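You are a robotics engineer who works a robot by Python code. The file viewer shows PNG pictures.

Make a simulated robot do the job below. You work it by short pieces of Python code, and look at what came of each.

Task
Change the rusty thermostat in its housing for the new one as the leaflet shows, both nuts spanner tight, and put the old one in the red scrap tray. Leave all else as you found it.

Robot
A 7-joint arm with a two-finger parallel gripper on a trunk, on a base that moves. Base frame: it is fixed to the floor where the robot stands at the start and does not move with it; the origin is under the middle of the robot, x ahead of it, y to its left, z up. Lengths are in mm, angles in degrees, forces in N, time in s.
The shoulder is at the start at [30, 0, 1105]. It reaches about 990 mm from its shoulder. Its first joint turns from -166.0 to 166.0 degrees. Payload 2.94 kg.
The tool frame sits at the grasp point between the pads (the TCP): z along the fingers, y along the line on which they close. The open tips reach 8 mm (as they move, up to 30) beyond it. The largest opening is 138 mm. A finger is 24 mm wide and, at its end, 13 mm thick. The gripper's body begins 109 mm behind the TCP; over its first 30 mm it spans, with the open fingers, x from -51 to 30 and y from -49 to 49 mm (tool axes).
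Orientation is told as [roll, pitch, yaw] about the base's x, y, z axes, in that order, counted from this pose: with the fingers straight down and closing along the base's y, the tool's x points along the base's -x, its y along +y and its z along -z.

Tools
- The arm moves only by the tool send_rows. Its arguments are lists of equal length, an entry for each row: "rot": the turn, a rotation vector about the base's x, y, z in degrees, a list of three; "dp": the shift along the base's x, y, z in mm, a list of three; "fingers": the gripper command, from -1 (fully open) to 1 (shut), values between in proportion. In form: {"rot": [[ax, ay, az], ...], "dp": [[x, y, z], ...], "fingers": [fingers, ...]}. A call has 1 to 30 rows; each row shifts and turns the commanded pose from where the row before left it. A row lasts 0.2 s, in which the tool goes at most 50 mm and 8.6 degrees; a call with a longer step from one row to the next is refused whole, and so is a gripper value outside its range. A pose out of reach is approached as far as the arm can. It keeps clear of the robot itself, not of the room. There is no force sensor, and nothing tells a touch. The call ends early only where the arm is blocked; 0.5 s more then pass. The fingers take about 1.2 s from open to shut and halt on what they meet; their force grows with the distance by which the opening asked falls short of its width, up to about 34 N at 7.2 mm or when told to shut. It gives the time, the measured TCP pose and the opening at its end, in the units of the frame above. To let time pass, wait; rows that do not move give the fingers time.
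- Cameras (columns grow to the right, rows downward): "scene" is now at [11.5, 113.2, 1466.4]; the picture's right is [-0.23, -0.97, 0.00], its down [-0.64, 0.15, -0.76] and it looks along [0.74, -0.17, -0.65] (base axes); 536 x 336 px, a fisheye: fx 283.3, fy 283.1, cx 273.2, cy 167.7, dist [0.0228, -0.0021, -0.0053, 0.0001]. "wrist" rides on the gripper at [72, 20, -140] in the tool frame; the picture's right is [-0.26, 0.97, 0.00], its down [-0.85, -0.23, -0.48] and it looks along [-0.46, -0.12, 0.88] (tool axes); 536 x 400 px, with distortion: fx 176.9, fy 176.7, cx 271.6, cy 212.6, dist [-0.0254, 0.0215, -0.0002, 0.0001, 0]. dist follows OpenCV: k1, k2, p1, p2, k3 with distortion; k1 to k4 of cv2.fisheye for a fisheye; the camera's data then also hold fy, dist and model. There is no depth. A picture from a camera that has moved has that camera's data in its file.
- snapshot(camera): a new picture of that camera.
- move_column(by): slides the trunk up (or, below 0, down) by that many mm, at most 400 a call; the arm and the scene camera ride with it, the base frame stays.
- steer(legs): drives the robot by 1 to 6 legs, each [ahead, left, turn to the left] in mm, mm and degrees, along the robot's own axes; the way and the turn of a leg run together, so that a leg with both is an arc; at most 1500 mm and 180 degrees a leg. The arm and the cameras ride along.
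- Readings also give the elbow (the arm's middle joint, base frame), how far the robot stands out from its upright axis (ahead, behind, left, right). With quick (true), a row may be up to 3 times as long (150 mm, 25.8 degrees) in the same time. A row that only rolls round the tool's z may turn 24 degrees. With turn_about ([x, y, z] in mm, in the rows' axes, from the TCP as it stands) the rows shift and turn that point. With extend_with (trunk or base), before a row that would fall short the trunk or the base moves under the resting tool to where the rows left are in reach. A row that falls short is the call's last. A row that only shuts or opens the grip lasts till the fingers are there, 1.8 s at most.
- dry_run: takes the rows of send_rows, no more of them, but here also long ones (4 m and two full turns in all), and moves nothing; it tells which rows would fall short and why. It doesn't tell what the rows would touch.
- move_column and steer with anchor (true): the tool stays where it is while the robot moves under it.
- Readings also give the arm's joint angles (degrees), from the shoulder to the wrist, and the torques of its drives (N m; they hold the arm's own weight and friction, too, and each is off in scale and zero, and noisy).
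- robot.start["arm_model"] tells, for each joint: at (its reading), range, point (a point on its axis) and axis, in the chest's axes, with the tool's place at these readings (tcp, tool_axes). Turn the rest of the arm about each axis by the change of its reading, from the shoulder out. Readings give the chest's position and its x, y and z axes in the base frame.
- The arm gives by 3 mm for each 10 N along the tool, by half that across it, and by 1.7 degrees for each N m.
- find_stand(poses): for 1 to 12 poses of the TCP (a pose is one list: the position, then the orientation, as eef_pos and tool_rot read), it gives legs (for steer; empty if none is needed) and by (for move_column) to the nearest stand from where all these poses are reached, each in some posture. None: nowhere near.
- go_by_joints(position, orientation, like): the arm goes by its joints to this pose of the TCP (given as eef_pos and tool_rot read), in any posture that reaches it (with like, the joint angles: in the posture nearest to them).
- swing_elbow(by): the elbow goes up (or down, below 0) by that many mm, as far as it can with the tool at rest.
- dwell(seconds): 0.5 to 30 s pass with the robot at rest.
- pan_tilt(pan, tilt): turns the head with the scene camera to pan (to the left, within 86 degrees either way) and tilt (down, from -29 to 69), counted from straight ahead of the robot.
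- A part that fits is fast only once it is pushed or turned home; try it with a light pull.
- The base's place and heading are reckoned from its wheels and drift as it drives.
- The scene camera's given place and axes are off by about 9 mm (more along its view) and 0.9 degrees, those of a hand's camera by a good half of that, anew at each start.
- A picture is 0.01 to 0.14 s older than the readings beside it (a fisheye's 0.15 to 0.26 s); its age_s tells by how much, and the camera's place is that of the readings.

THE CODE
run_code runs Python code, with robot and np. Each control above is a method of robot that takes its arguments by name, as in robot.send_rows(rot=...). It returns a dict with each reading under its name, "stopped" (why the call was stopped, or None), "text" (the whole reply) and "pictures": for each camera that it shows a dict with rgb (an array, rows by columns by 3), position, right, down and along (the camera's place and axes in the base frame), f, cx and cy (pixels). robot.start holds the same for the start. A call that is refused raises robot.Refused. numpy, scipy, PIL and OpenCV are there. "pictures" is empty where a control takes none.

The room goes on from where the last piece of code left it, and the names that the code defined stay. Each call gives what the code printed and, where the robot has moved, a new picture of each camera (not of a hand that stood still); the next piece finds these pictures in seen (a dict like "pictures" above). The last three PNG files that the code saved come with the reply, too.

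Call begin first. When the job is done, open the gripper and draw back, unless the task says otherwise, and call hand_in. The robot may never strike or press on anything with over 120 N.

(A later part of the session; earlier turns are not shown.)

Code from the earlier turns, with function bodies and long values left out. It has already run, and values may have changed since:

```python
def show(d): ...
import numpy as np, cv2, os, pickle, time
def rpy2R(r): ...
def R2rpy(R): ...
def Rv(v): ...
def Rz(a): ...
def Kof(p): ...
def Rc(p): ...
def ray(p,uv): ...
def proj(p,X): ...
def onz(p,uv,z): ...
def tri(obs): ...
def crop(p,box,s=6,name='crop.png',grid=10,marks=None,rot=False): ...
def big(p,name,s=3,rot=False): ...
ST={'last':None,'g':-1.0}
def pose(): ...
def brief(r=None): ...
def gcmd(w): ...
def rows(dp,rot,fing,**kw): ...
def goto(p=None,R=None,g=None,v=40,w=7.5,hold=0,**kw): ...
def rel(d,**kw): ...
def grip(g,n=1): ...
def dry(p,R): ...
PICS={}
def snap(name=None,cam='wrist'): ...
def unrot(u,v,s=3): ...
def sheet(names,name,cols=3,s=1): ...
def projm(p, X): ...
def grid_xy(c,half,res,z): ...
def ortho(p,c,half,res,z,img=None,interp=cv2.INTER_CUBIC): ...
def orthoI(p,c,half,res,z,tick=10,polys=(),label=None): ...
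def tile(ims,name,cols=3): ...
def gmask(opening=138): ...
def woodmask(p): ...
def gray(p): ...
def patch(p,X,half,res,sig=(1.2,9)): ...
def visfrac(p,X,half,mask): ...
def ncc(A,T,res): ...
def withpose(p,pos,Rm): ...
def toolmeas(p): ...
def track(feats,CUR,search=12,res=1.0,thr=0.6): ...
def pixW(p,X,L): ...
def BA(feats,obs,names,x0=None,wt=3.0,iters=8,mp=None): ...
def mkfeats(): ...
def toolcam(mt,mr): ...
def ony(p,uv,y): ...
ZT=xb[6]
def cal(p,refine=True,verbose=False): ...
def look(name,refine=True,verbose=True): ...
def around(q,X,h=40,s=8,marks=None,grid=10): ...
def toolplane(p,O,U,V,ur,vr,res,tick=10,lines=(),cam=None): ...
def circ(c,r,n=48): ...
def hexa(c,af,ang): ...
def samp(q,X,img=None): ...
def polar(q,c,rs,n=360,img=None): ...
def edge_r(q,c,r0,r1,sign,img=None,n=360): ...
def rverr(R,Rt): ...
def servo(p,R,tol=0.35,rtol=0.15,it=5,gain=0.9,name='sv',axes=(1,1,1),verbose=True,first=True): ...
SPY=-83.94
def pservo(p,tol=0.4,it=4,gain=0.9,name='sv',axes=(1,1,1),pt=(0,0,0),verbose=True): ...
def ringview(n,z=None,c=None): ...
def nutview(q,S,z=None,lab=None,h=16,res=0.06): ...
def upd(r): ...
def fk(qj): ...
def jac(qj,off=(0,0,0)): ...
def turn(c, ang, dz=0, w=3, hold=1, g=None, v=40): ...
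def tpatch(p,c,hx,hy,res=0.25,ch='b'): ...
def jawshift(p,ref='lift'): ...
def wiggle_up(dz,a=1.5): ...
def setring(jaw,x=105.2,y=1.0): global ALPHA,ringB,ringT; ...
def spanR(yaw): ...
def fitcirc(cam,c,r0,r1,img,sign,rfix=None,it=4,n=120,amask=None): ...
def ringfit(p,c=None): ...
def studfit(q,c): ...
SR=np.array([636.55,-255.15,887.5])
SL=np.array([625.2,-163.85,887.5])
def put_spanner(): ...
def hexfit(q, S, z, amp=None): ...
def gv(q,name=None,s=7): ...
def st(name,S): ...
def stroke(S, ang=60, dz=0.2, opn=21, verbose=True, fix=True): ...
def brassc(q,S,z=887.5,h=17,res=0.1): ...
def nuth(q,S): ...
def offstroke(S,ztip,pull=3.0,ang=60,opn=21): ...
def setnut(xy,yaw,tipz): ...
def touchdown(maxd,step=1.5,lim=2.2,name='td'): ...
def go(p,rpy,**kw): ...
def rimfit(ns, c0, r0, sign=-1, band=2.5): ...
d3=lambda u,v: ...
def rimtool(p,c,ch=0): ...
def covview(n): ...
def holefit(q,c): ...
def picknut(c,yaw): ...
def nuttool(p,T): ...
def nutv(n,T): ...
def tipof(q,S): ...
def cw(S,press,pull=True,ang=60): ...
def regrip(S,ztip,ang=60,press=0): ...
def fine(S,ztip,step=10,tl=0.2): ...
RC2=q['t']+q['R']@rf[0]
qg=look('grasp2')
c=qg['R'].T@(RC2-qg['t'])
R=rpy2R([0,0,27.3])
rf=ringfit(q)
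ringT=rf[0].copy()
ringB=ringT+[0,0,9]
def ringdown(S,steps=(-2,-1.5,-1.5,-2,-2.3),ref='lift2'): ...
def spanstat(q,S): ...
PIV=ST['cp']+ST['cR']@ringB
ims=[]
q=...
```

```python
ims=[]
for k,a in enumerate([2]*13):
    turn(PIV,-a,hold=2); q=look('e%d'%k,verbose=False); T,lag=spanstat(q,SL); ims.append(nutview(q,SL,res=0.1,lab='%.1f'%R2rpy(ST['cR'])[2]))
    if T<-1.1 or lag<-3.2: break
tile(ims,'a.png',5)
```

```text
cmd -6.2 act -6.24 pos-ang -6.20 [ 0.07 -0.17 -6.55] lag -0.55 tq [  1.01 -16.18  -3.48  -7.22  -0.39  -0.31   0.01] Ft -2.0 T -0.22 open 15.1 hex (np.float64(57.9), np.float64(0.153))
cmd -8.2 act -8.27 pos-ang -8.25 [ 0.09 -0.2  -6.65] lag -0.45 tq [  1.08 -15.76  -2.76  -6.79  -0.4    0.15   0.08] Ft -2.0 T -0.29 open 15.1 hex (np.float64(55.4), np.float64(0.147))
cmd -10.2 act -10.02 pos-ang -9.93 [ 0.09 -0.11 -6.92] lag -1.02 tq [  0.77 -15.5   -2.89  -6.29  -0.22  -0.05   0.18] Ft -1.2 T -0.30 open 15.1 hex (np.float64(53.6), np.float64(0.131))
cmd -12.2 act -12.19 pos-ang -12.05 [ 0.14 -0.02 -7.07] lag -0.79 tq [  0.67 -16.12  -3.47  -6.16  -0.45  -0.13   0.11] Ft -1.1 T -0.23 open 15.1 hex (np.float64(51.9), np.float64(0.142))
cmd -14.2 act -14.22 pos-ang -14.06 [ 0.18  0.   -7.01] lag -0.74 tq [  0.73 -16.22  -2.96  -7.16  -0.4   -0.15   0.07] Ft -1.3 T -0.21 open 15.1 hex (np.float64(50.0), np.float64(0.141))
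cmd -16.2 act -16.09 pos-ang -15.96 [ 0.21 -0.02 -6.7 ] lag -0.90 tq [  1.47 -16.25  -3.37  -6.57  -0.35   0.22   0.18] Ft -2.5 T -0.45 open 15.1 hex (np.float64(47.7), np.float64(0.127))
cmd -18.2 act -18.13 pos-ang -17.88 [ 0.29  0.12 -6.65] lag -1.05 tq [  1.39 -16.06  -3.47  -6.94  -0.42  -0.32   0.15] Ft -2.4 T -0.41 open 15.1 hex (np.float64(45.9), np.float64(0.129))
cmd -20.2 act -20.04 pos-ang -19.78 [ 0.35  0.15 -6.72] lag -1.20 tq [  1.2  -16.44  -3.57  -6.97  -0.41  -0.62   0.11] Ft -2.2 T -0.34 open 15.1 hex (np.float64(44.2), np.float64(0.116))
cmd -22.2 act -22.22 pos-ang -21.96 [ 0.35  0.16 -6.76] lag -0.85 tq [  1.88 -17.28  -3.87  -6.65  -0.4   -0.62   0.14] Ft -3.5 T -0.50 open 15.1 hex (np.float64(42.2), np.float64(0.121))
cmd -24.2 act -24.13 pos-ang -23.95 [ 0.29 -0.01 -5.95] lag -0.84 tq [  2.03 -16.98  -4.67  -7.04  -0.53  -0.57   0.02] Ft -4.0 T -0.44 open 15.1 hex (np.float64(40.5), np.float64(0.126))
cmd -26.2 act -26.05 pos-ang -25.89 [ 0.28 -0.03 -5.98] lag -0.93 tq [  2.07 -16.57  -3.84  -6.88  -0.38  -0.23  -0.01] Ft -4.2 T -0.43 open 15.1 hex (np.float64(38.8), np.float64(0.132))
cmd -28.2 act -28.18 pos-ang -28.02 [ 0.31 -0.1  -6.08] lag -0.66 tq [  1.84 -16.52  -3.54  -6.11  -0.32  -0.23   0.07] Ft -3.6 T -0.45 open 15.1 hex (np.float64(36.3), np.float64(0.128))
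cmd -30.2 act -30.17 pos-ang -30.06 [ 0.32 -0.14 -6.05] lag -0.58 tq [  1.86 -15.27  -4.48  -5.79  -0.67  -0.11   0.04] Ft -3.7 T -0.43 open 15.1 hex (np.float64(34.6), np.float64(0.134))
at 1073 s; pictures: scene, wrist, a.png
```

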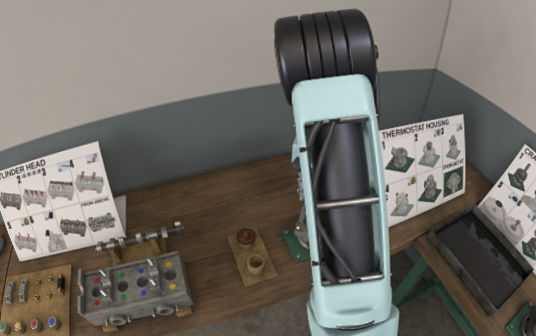

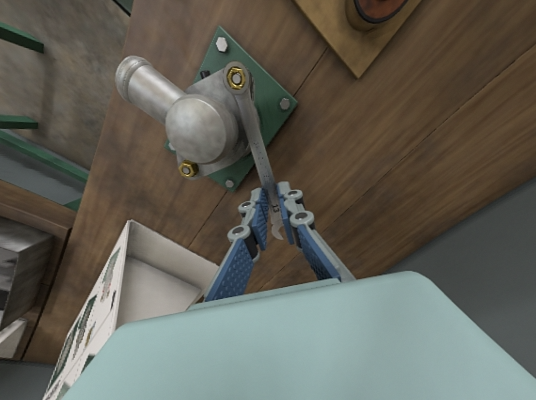

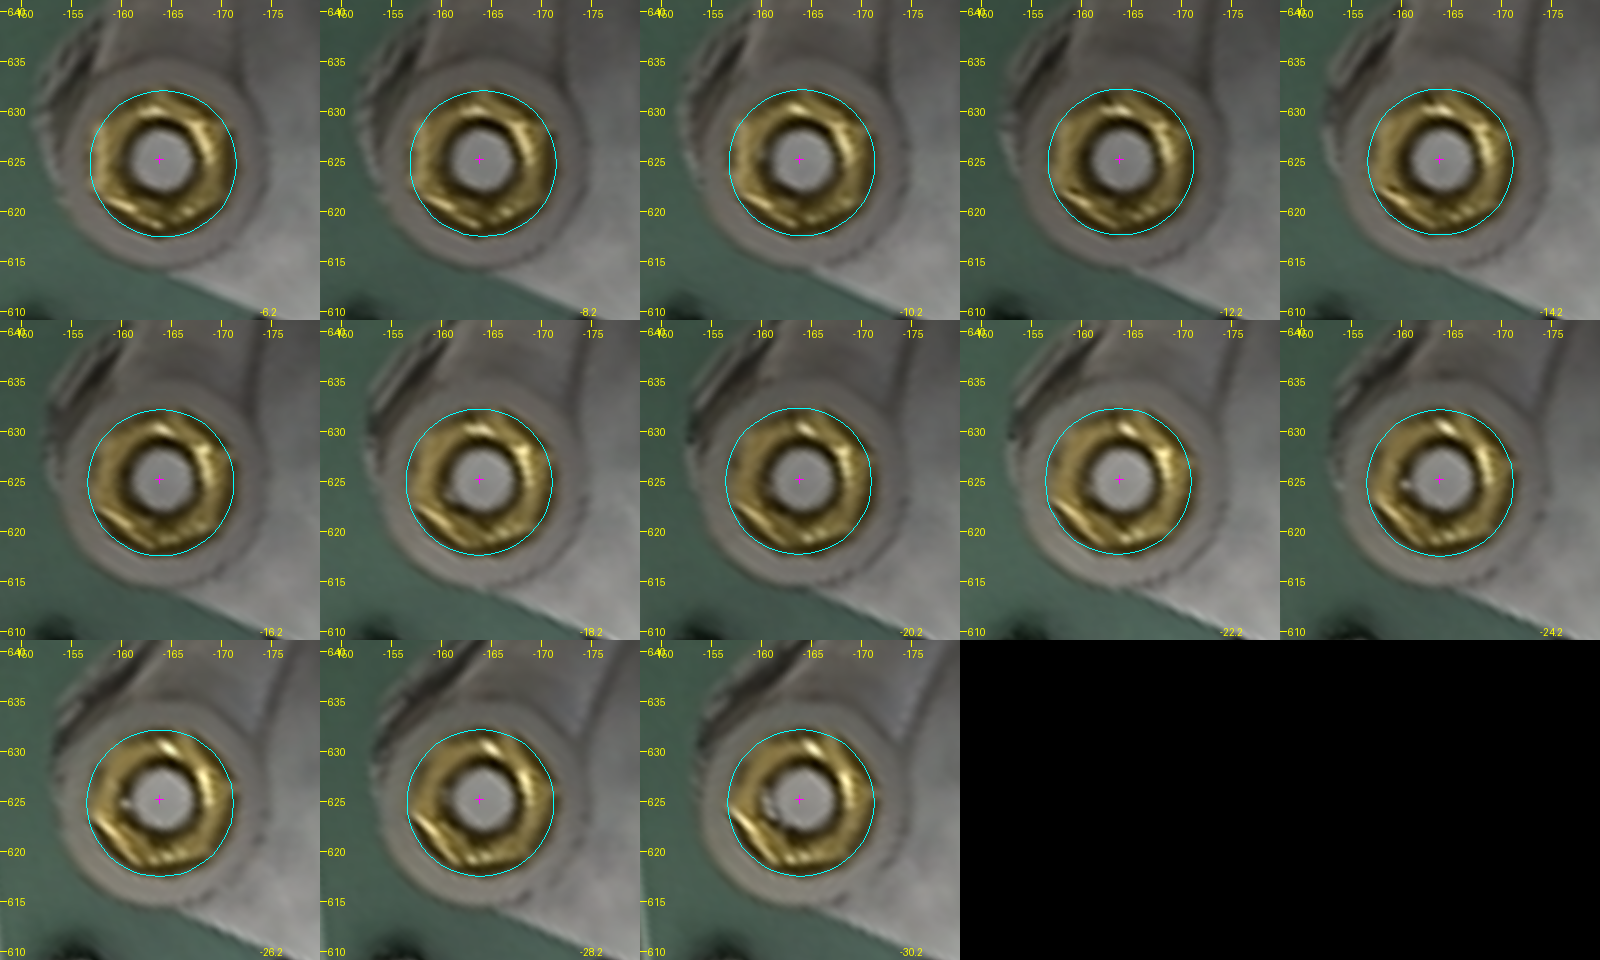

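```python
def ringoff(S,back,ref='lift2',n=7):
    turn(ST['cp']+ST['cR']@ringB,back,hold=2); q=look('u',verbose=False); j0=jawshift(q,ref)[0][0]; spanstat(q,S)
    for k in range(n):
        wiggle_up(2); q=look('u',verbose=False); js=jawshift(q,ref); print((q['t']+q['R']@ringB-S).round(2),js,ST['last']['joint torques'])
        if js is None or js[0][0]<j0-1.5: print('tilting'); return q,False
    return q,True
q,ok=ringoff(SL,4.5); print(ok,ringfit(q))
tile([nutview(q,SL),ringview('u')],'a.png',2)
```

```text
cmd -25.7 act -26.01 pos-ang -26.23 [-0.27 -0.78 -7.82] lag 0.60 tq [ -0.67 -17.16  -1.73  -6.97   0.19  -0.17  -0.01] Ft 1.3 T 0.15 open 15.1 hex (np.float64(34.7), np.float64(0.148))
[-0.07 -0.31 -4.3 ] (array([-0.63,  0.08]), 0.98) [-0.45, -17.23, -2.67, -6.87, 0.11, -0.03, 0.05]
[-0.02 -0.31 -2.76] (array([-0.84,  0.09]), 0.98) [-0.36, -17.26, -2.65, -6.42, 0.06, -0.02, 0.01]
[-0.16 -0.24 -0.31] (array([-0.8 ,  0.08]), 0.98) [-0.12, -17.12, -1.91, -7.51, 0.03, -0.02, -0.06]
[ 0.97 -0.59  1.99] (array([-0.76,  0.1 ]), 0.98) [-0.24, -16.54, -2.57, -7.39, -0.07, -0.31, -0.01]
[ 0.43 -0.63  3.85] (array([-0.78,  0.09]), 0.98) [-0.14, -16.62, -2.53, -6.96, 0.02, -0.17, 0.06]
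[ 0.68 -0.5   5.35] (array([-0.82,  0.11]), 0.98) [-0.39, -16.62, -2.31, -7.62, -0.06, -0.17, 0.01]
[ 0.24 -0.06  7.3 ] (array([-0.81,  0.1 ]), 0.97) [-0.29, -16.83, -2.81, -7.48, -0.01, -0.22, 0.01]
True (array([104.43978525,   0.14343499,  21.04235284]), np.float64(7.139412024747102), np.float64(0.11861809003066476))
at 1081 s; pictures: scene, wrist, a.png
```

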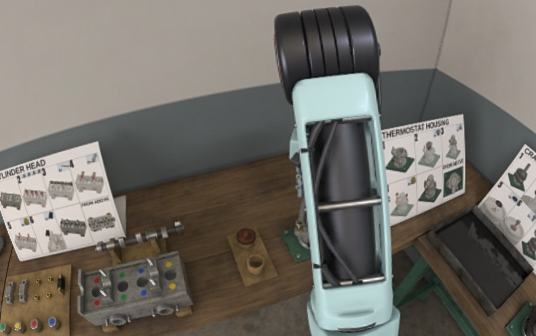

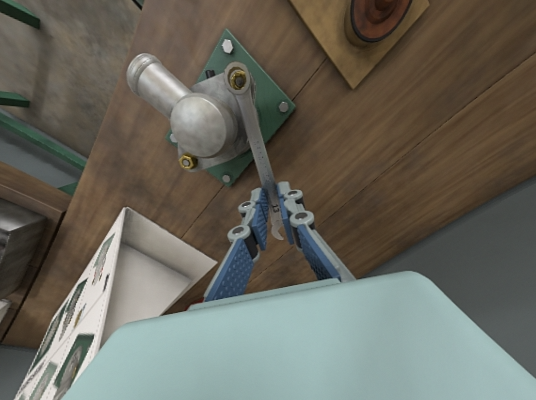

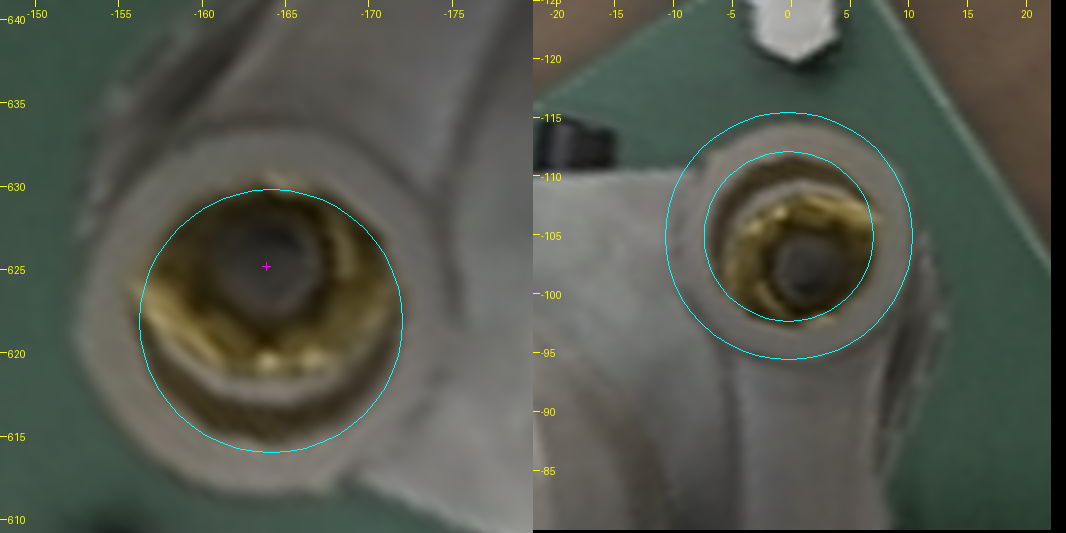

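```python
def ringalign(S,yaw,high=True):
    global ringT,ringB,ALPHA
    q=look('x',verbose=False); ST['op']=ST['cp']-q['t']; j=jawshift(q,'lift2')[0][0]; dz=-5.2*(j+0.4); ALPHA=np.degrees(dz/117.)
    c=np.array([104.9,0.0,21.04+dz]); ringT=ringfit(q,c)[0].copy(); ringB=ringT+9*np.array([-np.sin(np.radians(ALPHA)),0,1]); print('ring',ringT,'alpha',ALPHA)
    R=spanR(yaw)
    if high:
        rel([0,0,40],v=15); go(S+[0,0,48]-R@ringB,R,v=25); go(S+[0,0,20]-R@ringB,R,v=15)
    else:
        rel([0,0,8],v=8); q=look('x',verbose=False); cur=R2rpy(ST['cR'])[2]; turn(ST['cp']+ST['cR']@ringB,yaw-cur,w=6,hold=0); go(S+[0,0,16]-R@ringB,R)
    q=pservo(S+[0,0,15],pt=ringB,tol=1.0)
    rel([0,0,-12],v=6,hold=1); q=look('x',verbose=False); rf=ringfit(q); print(rf); ringT=rf[0].copy(); ringB=ringT+9*np.array([-np.sin(np.radians(ALPHA)),0,1])
    q=pservo(S+[0,0,3],pt=ringB,tol=0.3,it=6,gain=0.7,axes=(1,1,0)); print(q['t']+q['R']@ringB-S,R2rpy(q['R']))
    return q
q=ringalign(SR,27.2)
tile([nutview(q,SR),ringview('sv')],'b.png',2)
```

```text
ring [104.78665196  -0.04567245  22.912     ] alpha 0.9167324722093172
  pservo 0 n 76 [-0.09  0.97 -4.92] [-0.18  0.5  27.18]
  pservo 1 n 75 [-0.28 -0.13 -0.5 ] [-0.14  0.55 27.17]
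(array([104.83090855,  -0.06738554,  22.912     ]), np.float64(7.213186011029409), np.float64(0.14284203031390613))
  pservo 0 n 73 [ 0.39 -0.42 -0.  ] [-0.16  0.58 27.17]
  pservo 1 n 73 [-0.8  -0.08  0.  ] [-0.17  0.56 27.17]
  pservo 2 n 73 [ 0.25 -0.34  0.  ] [-0.18  0.56 27.17]
  pservo 3 n 72 [ 0.08 -0.35  0.  ] [-0.17  0.57 27.16]
  pservo 4 n 73 [ 0.11 -0.34  0.  ] [-0.17  0.57 27.17]
  pservo 5 n 73 [ 0.12 -0.32  0.  ] [-0.18  0.56 27.17]
  pservo 6 n 72 [0.29 0.76 0.  ] [-0.16  0.56 27.17]
[-0.28854858 -0.7624166   2.37800556] [-0.15574477  0.56366642 27.17395795]
at 1089 s; pictures: scene, wrist, b.png
```

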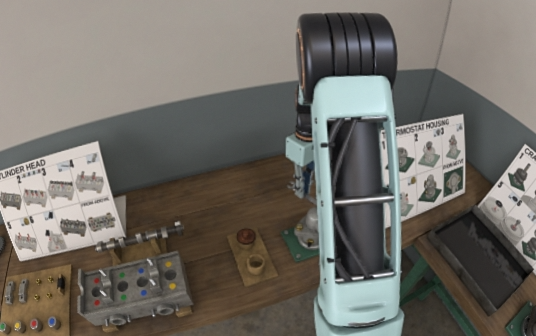

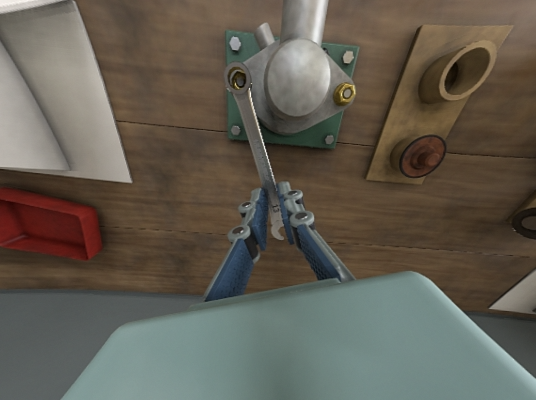

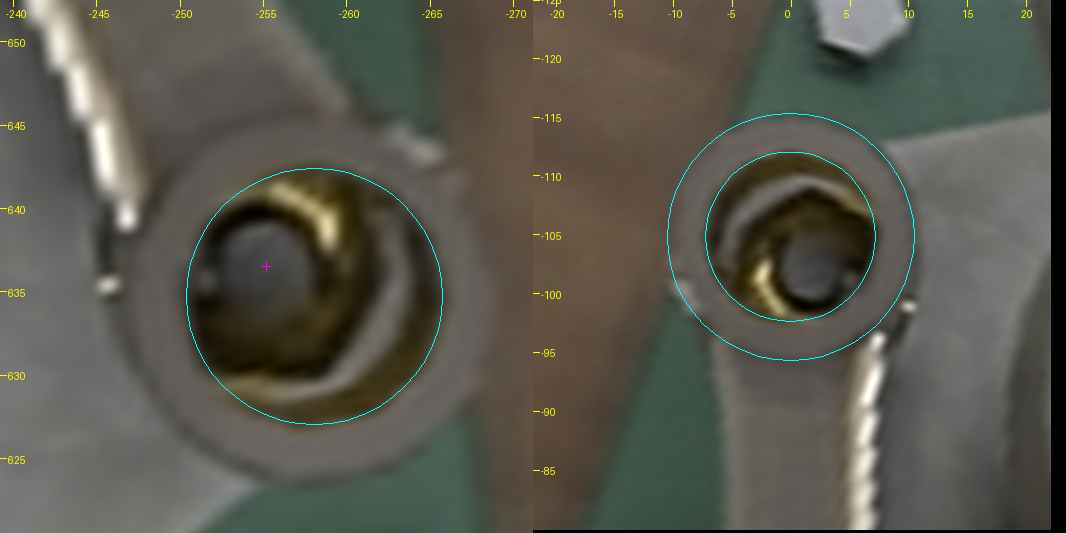

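```python
rel([0.1,0.55,0],hold=1); q=pservo(SR+[0,0,3],pt=ringB,tol=0.4,it=4,gain=0.6,axes=(1,1,0))
q=ringdown(SR)
```

```text
pservo 0 n 74 [-1.11 -0.   -0.  ] [-0.2   0.54 27.15]
  pservo 1 n 74 [-0.26  0.29  0.  ] [-0.15  0.57 27.15]
0 [-0.71  0.02  0.51] (array([-1.11,  0.35]), 0.96) [104.97  -0.11  22.91] [-0.01, -17.78, -1.61, -7.24, 0.0, -0.28, -0.05] 15.1
1 [-0.41 -0.02 -0.31] (array([-1.03,  0.33]), 0.96) [104.84  -0.02  22.91] [-0.3, -16.97, -1.77, -7.29, -0.04, -0.1, 0.03] 15.1
2 [ 0.08 -0.08 -1.68] (array([-1.04,  0.34]), 0.96) [104.78  -0.01  22.91] [-0.12, -18.07, -1.67, -6.77, 0.02, -0.29, -0.06] 15.1
3 [ 0.12 -0.07 -4.07] (array([-0.91,  0.32]), 0.96) [104.75   0.04  22.91] [0.08, -17.45, -1.62, -7.15, 0.02, -0.28, -0.02] 15.1
4 [ 0.14 -0.03 -6.47] (array([-1.  ,  0.34]), 0.96) [104.73   0.06  22.91] [-0.09, -17.22, -1.65, -7.61, 0.06, -0.22, 0.01] 15.1
at 1093 s; pictures: scene, wrist, a.png
```

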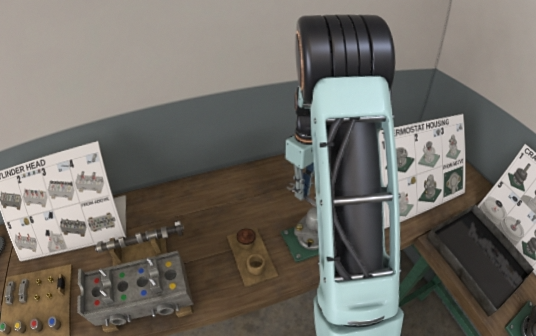

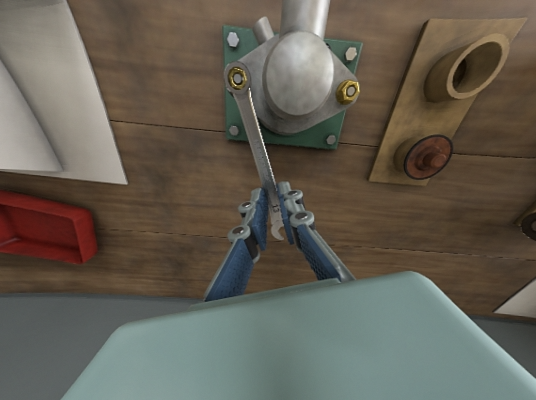

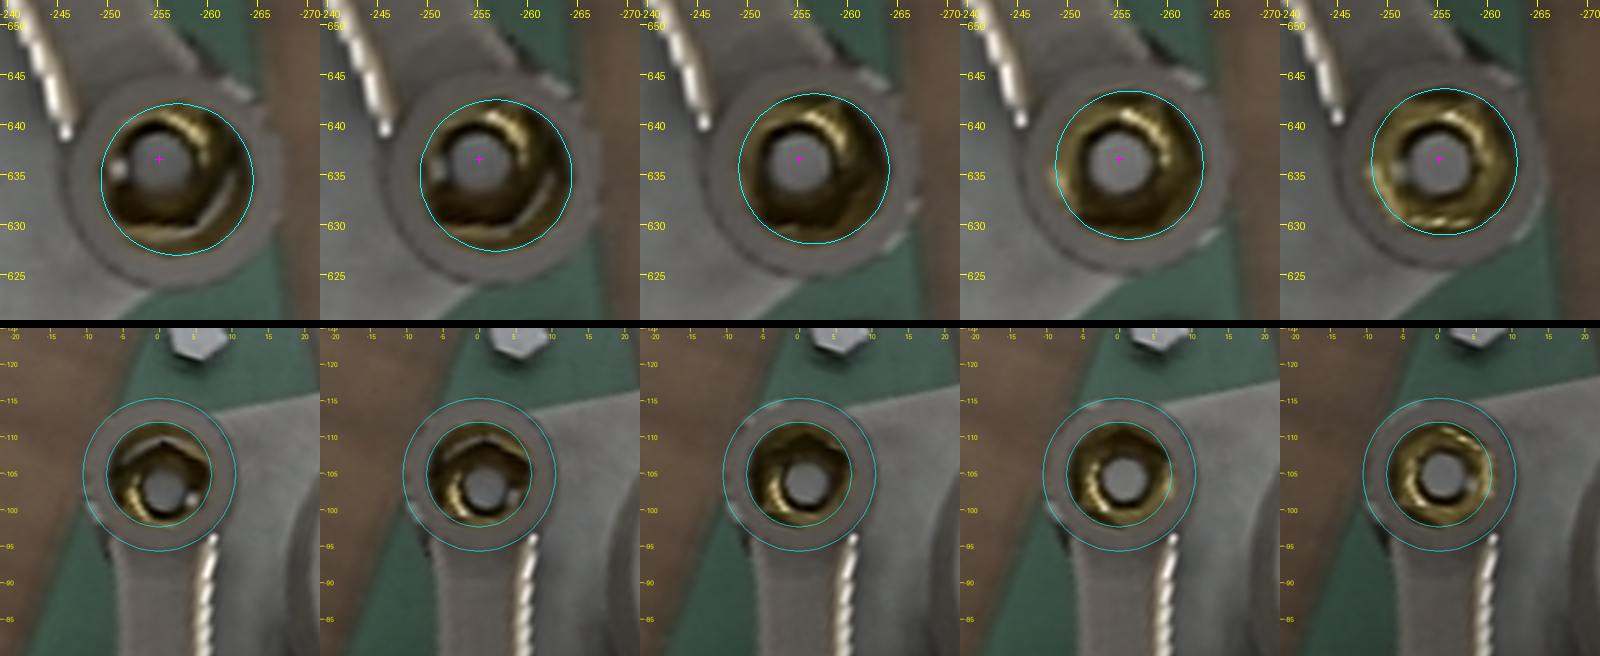

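```python
def tighten(S,steps,Tlim=1.1,laglim=3.2):
    q=look('x',verbose=False); ST['op']=ST['cp']-q['t']; PIV=ST['cp']+ST['cR']@ringB; ims=[]
    for k,a in enumerate(steps):
        turn(PIV,-a,hold=2); q=look('e%d'%k,verbose=False); T,lag=spanstat(q,S); ims.append(nutview(q,S,res=0.13,lab='%.1f'%R2rpy(ST['cR'])[2]))
        if T<-Tlim or lag<-laglim or q['open']>17 or ST['last']['stopped']: print('firm'); break
    tile(ims,'a.png',6); return q
q=tighten(SR,[4]*8+[2.5]*12)
```

```text
cmd 23.2 act 23.26 pos-ang 23.48 [-0.28  0.12 -5.84] lag -0.53 tq [ -0.89 -18.11  -1.84  -6.65   0.22  -0.01   0.2 ] Ft 2.6 T 0.08 open 15.1 hex (np.float64(28.1), np.float64(0.141))
cmd 19.2 act 19.05 pos-ang 19.45 [-0.42  0.56 -5.4 ] lag -0.47 tq [  0.64 -17.4   -2.25  -6.42  -0.13   0.16   0.05] Ft -1.4 T -0.19 open 15.1 hex (np.float64(24.4), np.float64(0.128))
cmd 15.2 act 15.09 pos-ang 15.49 [-0.3   0.59 -5.61] lag -0.54 tq [  0.31 -17.81  -2.79  -6.37  -0.18  -0.16   0.11] Ft -0.4 T -0.16 open 15.1 hex (np.float64(20.3), np.float64(0.148))
cmd 11.2 act 11.20 pos-ang 11.57 [-0.26  0.56 -5.62] lag -0.69 tq [ -0.35 -18.02  -2.79  -6.84  -0.09  -0.37   0.08] Ft 0.9 T 0.02 open 15.1 hex (np.float64(16.2), np.float64(0.146))
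cmd 7.2 act 6.95 pos-ang 7.40 [-0.22  0.61 -5.67] lag -0.38 tq [  0.4  -17.55  -3.12  -7.04  -0.39  -0.04   0.1 ] Ft -0.6 T -0.16 open 15.1 hex (np.float64(11.5), np.float64(0.155))
cmd 3.2 act 3.00 pos-ang 3.43 [-0.2   0.57 -5.89] lag -0.44 tq [  1.19 -17.16  -2.8   -6.7   -0.12   0.02   0.1 ] Ft -2.2 T -0.33 open 15.1 hex (np.float64(7.1), np.float64(0.168))
cmd -0.8 act -0.92 pos-ang -0.55 [-0.12  0.49 -5.94] lag -0.48 tq [  0.84 -18.05  -2.91  -6.76  -0.19  -0.25   0.18] Ft -1.3 T -0.31 open 15.1 hex (np.float64(3.2), np.float64(0.171))
cmd -4.8 act -4.94 pos-ang -4.56 [-0.09  0.56 -5.96] lag -0.46 tq [  1.16 -17.13  -3.64  -6.47  -0.56   0.22   0.11] Ft -2.0 T -0.32 open 15.1 hex (np.float64(59.1), np.float64(0.172))
cmd -7.3 act -7.53 pos-ang -7.27 [-0.04  0.38 -6.01] lag -0.07 tq [  1.02 -17.48  -3.64  -6.47  -0.6    0.12   0.  ] Ft -1.9 T -0.20 open 15.1 hex (np.float64(56.3), np.float64(0.162))
cmd -9.8 act -10.08 pos-ang -9.85 [-0.03  0.37 -6.05] lag 0.07 tq [  1.07 -17.51  -3.74  -6.47  -0.43   0.15   0.01] Ft -2.0 T -0.22 open 15.1 hex (np.float64(53.7), np.float64(0.159))
cmd -12.3 act -12.44 pos-ang -12.16 [ 0.02  0.43 -6.22] lag -0.27 tq [  0.71 -16.69  -3.51  -6.57  -0.28  -0.03   0.11] Ft -1.1 T -0.23 open 15.1 hex (np.float64(51.5), np.float64(0.158))
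cmd -14.8 act -14.85 pos-ang -14.58 [ 0.06  0.41 -6.3 ] lag -0.42 tq [  1.34 -17.13  -3.84  -6.36  -0.59   0.46   0.1 ] Ft -2.3 T -0.34 open 15.1 hex (np.float64(48.6), np.float64(0.16))
cmd -17.3 act -17.54 pos-ang -17.33 [ 0.08  0.31 -6.03] lag 0.04 tq [  1.42 -17.19  -4.01  -6.59  -0.49   0.25   0.12] Ft -2.4 T -0.37 open 15.1 hex (np.float64(45.6), np.float64(0.147))
cmd -19.8 act -19.74 pos-ang -19.53 [ 0.11  0.3  -6.06] lag -0.50 tq [  1.92 -18.11  -3.75  -5.65  -0.33   0.25   0.23] Ft -3.1 T -0.55 open 15.1 hex (np.float64(43.9), np.float64(0.144))
cmd -22.3 act -22.39 pos-ang -22.20 [ 0.08  0.28 -5.97] lag -0.19 tq [  1.75 -18.22  -4.18  -6.26  -0.49  -0.01   0.18] Ft -2.9 T -0.48 open 15.1 hex (np.float64(41.1), np.float64(0.138))
cmd -24.8 act -24.69 pos-ang -24.49 [ 0.17  0.25 -5.88] lag -0.57 tq [  2.06 -18.65  -4.55  -6.49  -0.54   0.13   0.06] Ft -3.7 T -0.44 open 15.1 hex (np.float64(38.9), np.float64(0.141))
cmd -27.3 act -27.24 pos-ang -27.09 [ 0.21  0.18 -5.98] lag -0.40 tq [  1.59 -18.28  -3.84  -6.1   -0.35  -0.23   0.24] Ft -2.5 T -0.50 open 15.1 hex (np.float64(36.5), np.float64(0.15))
cmd -29.8 act -29.88 pos-ang -29.68 [ 0.24  0.19 -6.26] lag -0.23 tq [  1.45 -17.88  -4.3   -5.7   -0.64   0.17   0.27] Ft -2.2 T -0.50 open 15.1 hex (np.float64(33.8), np.float64(0.155))
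cmd -32.3 act -32.33 pos-ang -31.98 [ 0.31  0.4  -5.89] lag -0.60 tq [  1.47 -18.12  -3.78  -5.66  -0.26   0.33   0.25] Ft -2.3 T -0.49 open 15.1 hex (np.float64(32.4), np.float64(0.144))
cmd -34.8 act -34.74 pos-ang -34.35 [ 0.36  0.48 -6.2 ] lag -0.83 tq [  1.08 -17.05  -4.01  -4.84  -0.14   0.23   0.33] Ft -1.4 T -0.48 open 15.1 hex (np.float64(29.9), np.float64(0.153))
at 1109 s; pictures: scene, wrist, a.png
```

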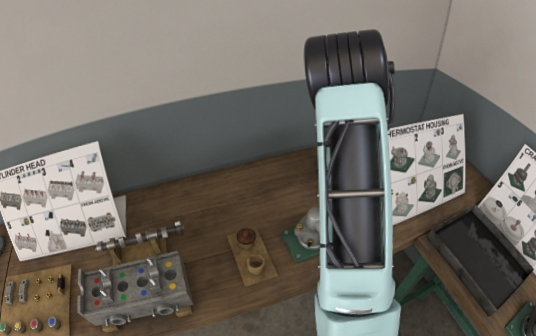

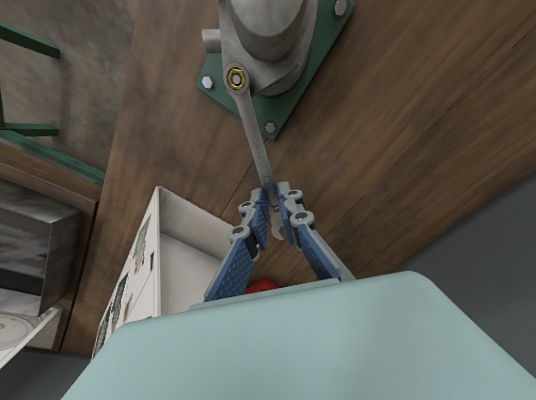

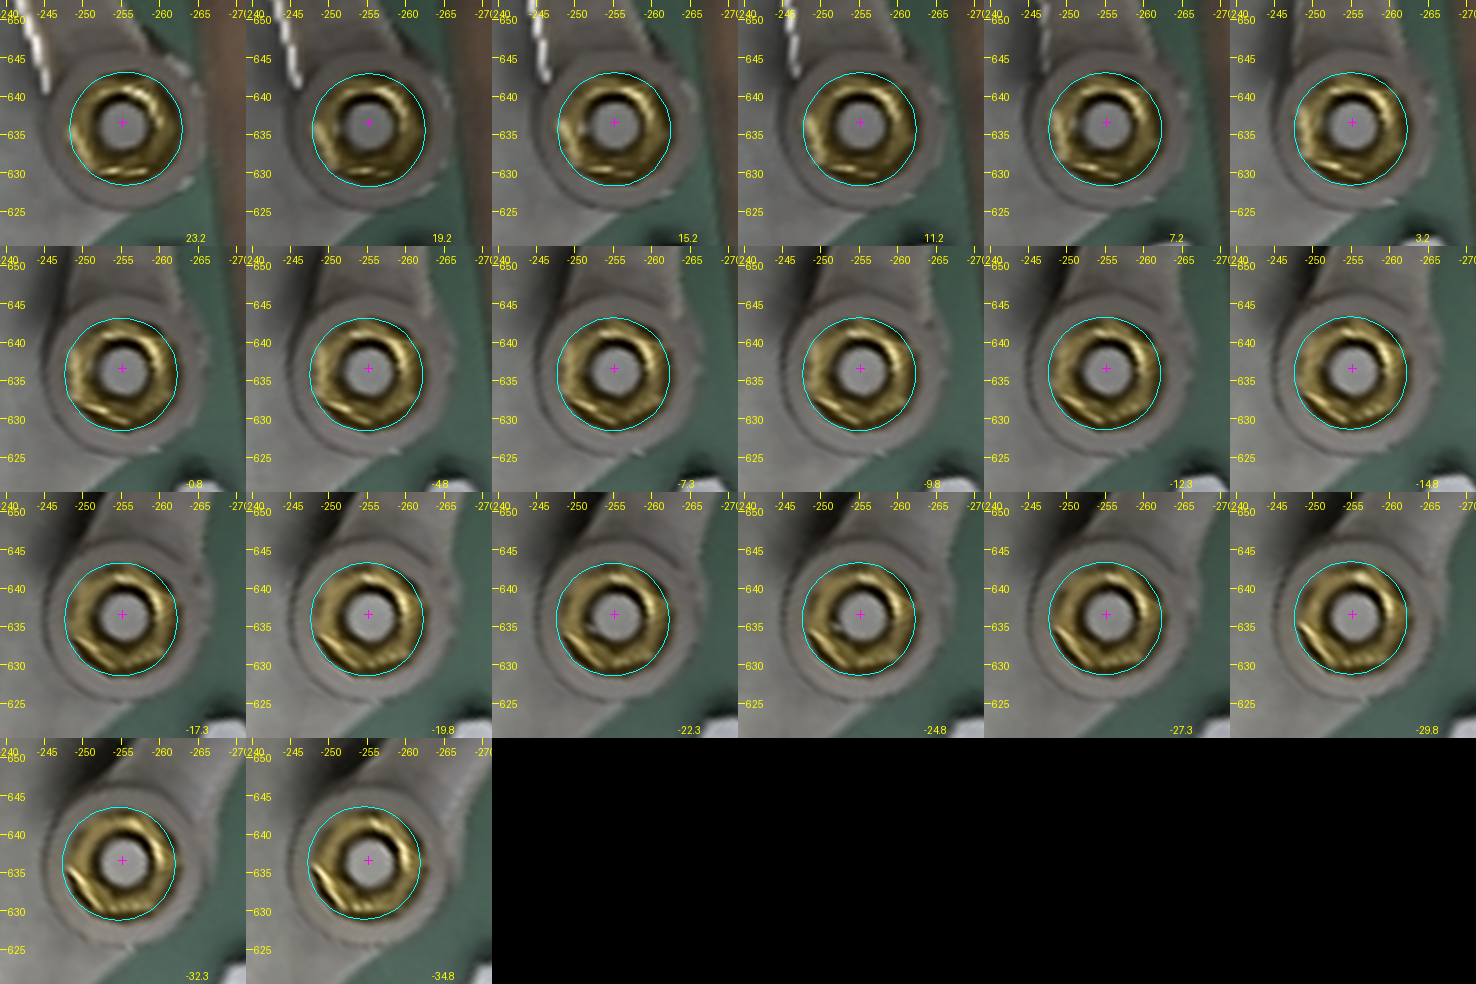

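```python
q,ok=ringoff(SR,4.2); print(ok)
if ok:
    q=ringalign(SR,30.0,high=False)
    tile([nutview(q,SR),ringview('sv')],'b.png',2)
```

```text
cmd -30.6 act -30.91 pos-ang -30.86 [-0.09 -0.1  -6.99] lag 0.47 tq [ -0.52 -19.4   -2.14  -6.95   0.48   0.13   0.1 ] Ft 1.1 T 0.02 open 15.1 hex (np.float64(29.6), np.float64(0.16))
[-0.03  0.06 -5.34] (array([-0.91, -0.16]), 0.97) [-0.89, -17.94, -1.56, -5.85, 0.29, 0.88, 0.02]
[-0.02  0.09 -0.97] (array([-1.25, -0.16]), 0.97) [0.07, -18.66, -2.63, -7.83, 0.32, -0.2, 0.05]
[0.08 0.16 0.06] (array([-1.25, -0.14]), 0.98) [-0.75, -17.92, -2.65, -7.12, 0.24, 0.09, 0.08]
[-0.23  1.44  2.49] (array([-1.29, -0.16]), 0.97) [1.03, -18.81, -2.64, -7.71, 0.11, -0.19, -0.02]
[-0.27  0.96  4.03] (array([-1.34, -0.18]), 0.97) [-0.25, -18.79, -2.86, -7.38, -0.06, -0.3, 0.0]
[-0.1   1.86  6.38] (array([-1.34, -0.14]), 0.98) [-0.06, -18.14, -2.93, -7.43, -0.02, -0.2, -0.04]
[-0.35  1.06  8.98] (array([-1.37, -0.15]), 0.97) [-0.14, -18.32, -3.51, -7.8, 0.0, -0.1, 0.04]
True
ring [104.96326973  -0.45748824  25.98      ] alpha 2.4191551349968092
  pservo 0 n 79 [-0.01  0.27 -1.05] [-0.27  2.27 29.76]
  pservo 1 n 82 [-0.13 -0.03 -0.39] [-0.27  2.2  29.73]
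(array([104.93792626,  -0.41138192,  25.98      ]), np.float64(7.2333919740515835), np.float64(0.08436057414227269))
  pservo 0 n 73 [-0.58 -0.19  0.  ] [-0.27  2.21 29.72]
  pservo 1 n 75 [-0.49 -0.19  0.  ] [-0.29  2.2  29.72]
  pservo 2 n 76 [0.67 0.58 0.  ] [-0.31  2.19 29.72]
  pservo 3 n 74 [ 0.34 -0.39  0.  ] [-0.29  2.2  29.72]
  pservo 4 n 73 [ 0.26 -0.49  0.  ] [-0.3   2.21 29.71]
  pservo 5 n 76 [0.54 0.64 0.  ] [-0.27  2.2  29.74]
  pservo 6 n 75 [-0.77 -0.19  0.  ] [-0.27  2.23 29.71]
[0.76610428 0.19109363 1.98811817] [-0.26773491  2.22670067 29.70973601]
at 1125 s; pictures: scene, wrist, b.png
```

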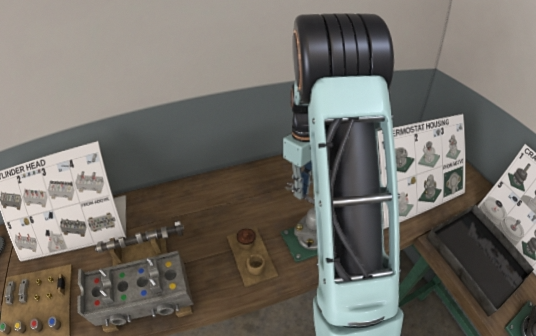

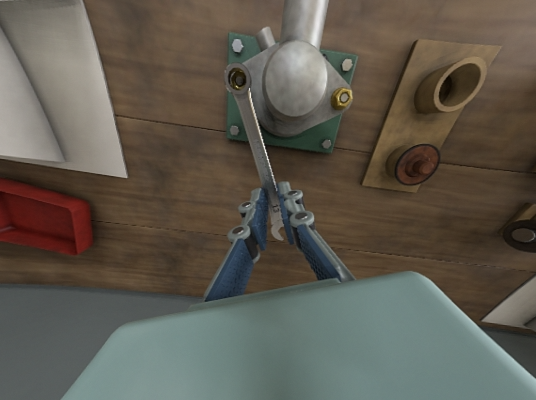

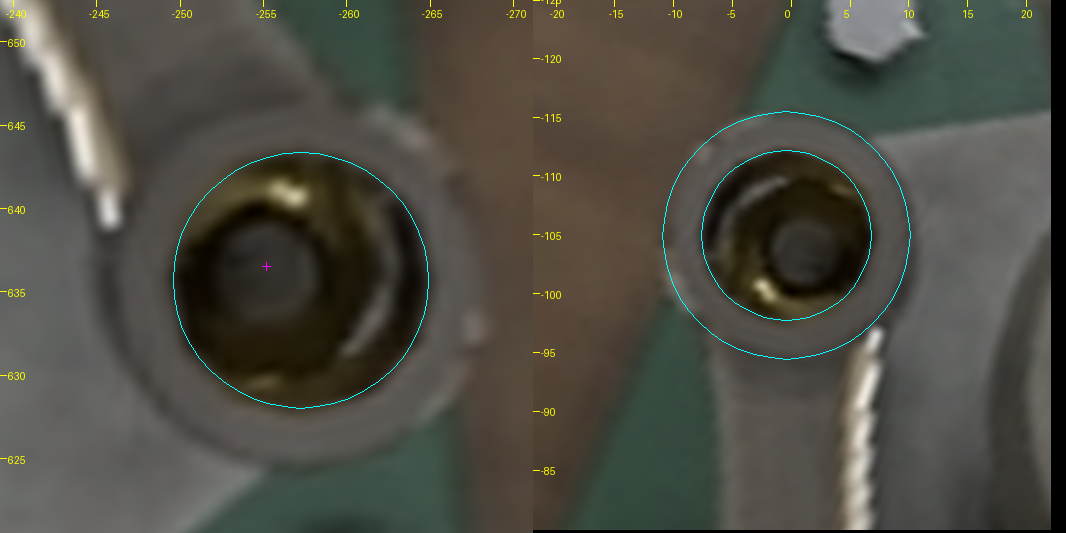

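```python
rel([-0.6,-0.1,0],hold=1); q=pservo(SR+[-0.1,0,3],pt=ringB,tol=0.45,it=4,gain=0.6,axes=(1,1,0))
q=ringdown(SR)
```

```text
pservo 0 n 73 [ 0.02 -0.45  0.  ] [-0.32  2.16 29.72]
0 [0.06 0.53 0.3 ] (array([-1.46,  0.25]), 0.96) [104.9   -0.37  25.98] [0.61, -18.09, -1.68, -7.69, 0.01, -0.24, -0.04] 15.1
1 [-0.    0.52 -0.93] (array([-1.43,  0.28]), 0.97) [104.88  -0.34  25.98] [-0.63, -16.87, -1.48, -7.59, -0.12, -0.06, 0.05] 15.1
2 [-0.    0.45 -1.54] (array([-1.34,  0.27]), 0.97) [105.02  -0.32  25.98] [-0.47, -17.05, -1.83, -7.52, -0.05, -0.21, 0.09] 15.1
3 [-0.1  -0.07 -3.48] (array([-1.03,  0.38]), 0.97) [105.41  -0.52  25.98] [-0.66, -17.13, -1.19, -7.07, 0.31, -0.37, -0.01] 15.1
4 [-0.15 -0.09 -6.65] (array([-1.08,  0.4 ]), 0.97) [105.25  -0.41  25.98] [0.22, -17.29, -1.18, -7.39, 0.2, -0.08, 0.14] 15.1
at 1128 s; pictures: scene, wrist, a.png
```

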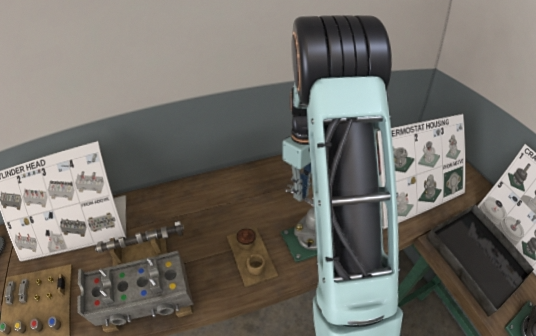

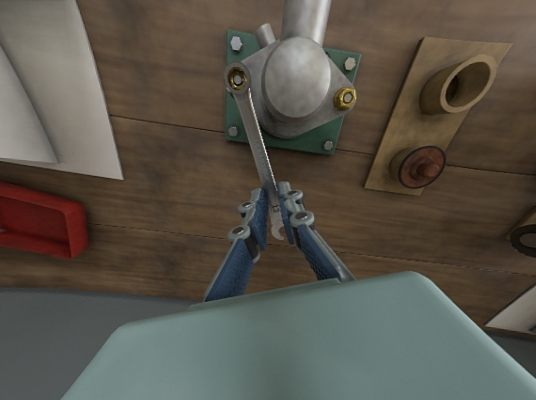

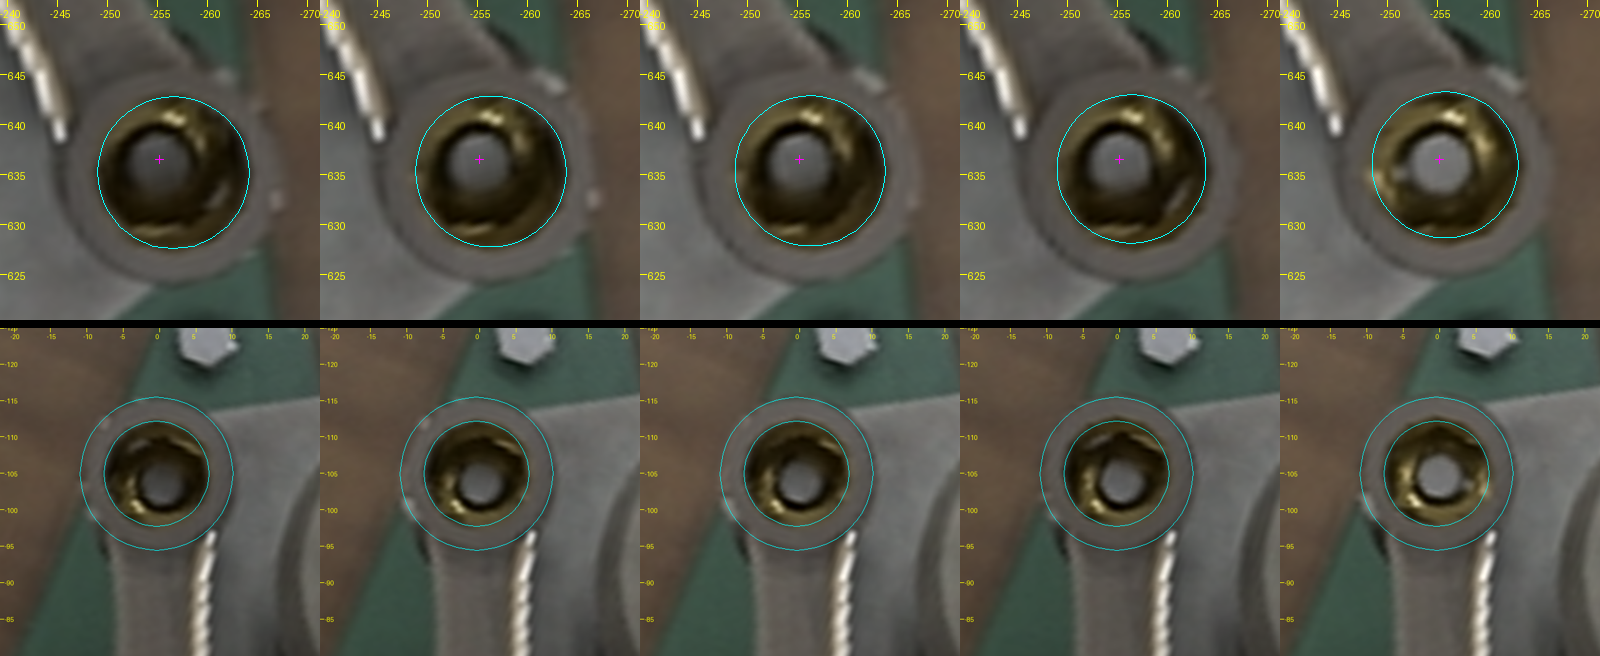

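```python
wiggle_up(-2.2,1.5); q=look('x',verbose=False); print(q['t']+q['R']@ringB-SR,jawshift(q,'lift2'))
q=tighten(SR,[2]*18,Tlim=1.2)
```

```text
[-0.31727594  0.15280132 -7.91952012] (array([-1.04,  0.4 ]), 0.97)
cmd 28.0 act 27.92 pos-ang 28.33 [-0.29  0.17 -8.37] lag 0.02 tq [ -1.06 -18.18  -0.6   -7.41   0.54  -0.47   0.08] Ft 3.0 T 0.23 open 15.1 hex (np.float64(31.3), np.float64(0.112))
cmd 26.0 act 26.17 pos-ang 26.53 [-0.38  0.11 -8.63] lag -0.36 tq [  0.2  -17.83  -1.07  -7.13   0.13  -0.39   0.04] Ft -0.4 T -0.08 open 15.1 hex (np.float64(32.5), np.float64(0.102))
cmd 24.0 act 24.14 pos-ang 24.83 [-0.71  0.79 -8.7 ] lag -0.93 tq [  1.66 -17.3   -2.27  -8.13   0.09  -0.66   0.26] Ft -3.4 T -0.62 open 15.1 hex (np.float64(27.8), np.float64(0.084))
cmd 22.0 act 22.22 pos-ang 22.93 [-0.68  0.76 -8.25] lag -1.13 tq [  0.5  -17.65  -2.31  -8.7   -0.11  -0.93   0.12] Ft -0.9 T -0.22 open 15.1 hex (np.float64(27.1), np.float64(0.096))
cmd 20.0 act 20.20 pos-ang 20.95 [-0.63  0.88 -8.07] lag -1.16 tq [  0.78 -17.9   -2.1   -7.38   0.16  -0.47   0.23] Ft -1.3 T -0.37 open 15.1 hex (np.float64(24.1), np.float64(0.114))
cmd 18.0 act 18.06 pos-ang 18.95 [-0.58  1.08 -7.75] lag -1.18 tq [  1.41 -17.71  -3.09  -8.33  -0.3   -0.76   0.26] Ft -2.6 T -0.54 open 15.1 hex (np.float64(21.4), np.float64(0.144))
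cmd 16.0 act 15.93 pos-ang 16.81 [-0.52  1.11 -7.72] lag -0.92 tq [  0.88 -18.4   -3.06  -8.44   0.    -0.83   0.37] Ft -1.1 T -0.49 open 15.1 hex (np.float64(19.2), np.float64(0.148))
cmd 14.0 act 14.17 pos-ang 15.10 [-0.54  1.13 -7.61] lag -1.48 tq [  1.4  -17.69  -2.89  -8.3   -0.16  -0.81   0.36] Ft -2.3 T -0.60 open 15.1 hex (np.float64(19.1), np.float64(0.158))
cmd 12.0 act 12.16 pos-ang 13.10 [-0.5   1.21 -7.51] lag -1.49 tq [  1.26 -16.59  -3.26  -7.52  -0.18  -0.56   0.39] Ft -1.9 T -0.59 open 15.1 hex (np.float64(16.7), np.float64(0.164))
cmd 10.0 act 10.04 pos-ang 10.96 [-0.46  1.22 -7.58] lag -1.24 tq [  0.83 -18.37  -3.55  -7.57  -0.34  -0.74   0.24] Ft -1.2 T -0.37 open 15.1 hex (np.float64(14.3), np.float64(0.167))
cmd 8.0 act 7.87 pos-ang 8.75 [-0.37  1.19 -7.54] lag -0.86 tq [  1.66 -17.97  -2.86  -7.85  -0.14  -1.06   0.18] Ft -3.1 T -0.50 open 15.1 hex (np.float64(11.9), np.float64(0.174))
cmd 6.0 act 6.09 pos-ang 6.93 [-0.34  1.19 -7.47] lag -1.20 tq [  1.79 -18.41  -3.65  -7.63  -0.47  -1.02   0.28] Ft -3.1 T -0.60 open 15.1 hex (np.float64(10.5), np.float64(0.169))
cmd 4.0 act 3.90 pos-ang 4.72 [-0.26  1.12 -7.36] lag -0.83 tq [  2.07 -18.18  -3.62  -8.18  -0.12  -0.84   0.26] Ft -3.6 T -0.64 open 15.1 hex (np.float64(8.0), np.float64(0.171))
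cmd 2.0 act 2.22 pos-ang 3.06 [-0.23  1.05 -7.36] lag -1.47 tq [  1.91 -16.93  -4.28  -7.56  -0.63  -0.38   0.24] Ft -3.3 T -0.59 open 15.1 hex (np.float64(5.8), np.float64(0.17))
cmd -0.0 act 0.20 pos-ang 1.03 [-0.2   1.1  -7.36] lag -1.42 tq [  2.18 -17.01  -4.22  -7.51  -0.47  -0.58   0.33] Ft -3.6 T -0.71 open 15.1 hex (np.float64(4.0), np.float64(0.172))
cmd -2.0 act -1.83 pos-ang -0.98 [-0.16  1.18 -7.42] lag -1.42 tq [  1.97 -17.44  -4.31  -6.62  -0.48  -0.54   0.38] Ft -3.1 T -0.70 open 15.1 hex (np.float64(2.2), np.float64(0.17))
cmd -4.0 act -3.89 pos-ang -3.03 [-0.12  1.19 -7.4 ] lag -1.34 tq [  1.95 -17.13  -4.15  -6.76  -0.59  -0.44   0.28] Ft -3.2 T -0.62 open 15.1 hex (np.float64(59.9), np.float64(0.175))
cmd -6.0 act -6.03 pos-ang -5.21 [-0.03  1.14 -7.46] lag -1.01 tq [  2.23 -16.91  -5.11  -6.97  -0.75  -0.22   0.29] Ft -3.7 T -0.68 open 15.1 hex (np.float64(57.8), np.float64(0.172))
at 1142 s; pictures: scene, wrist, a.png
```

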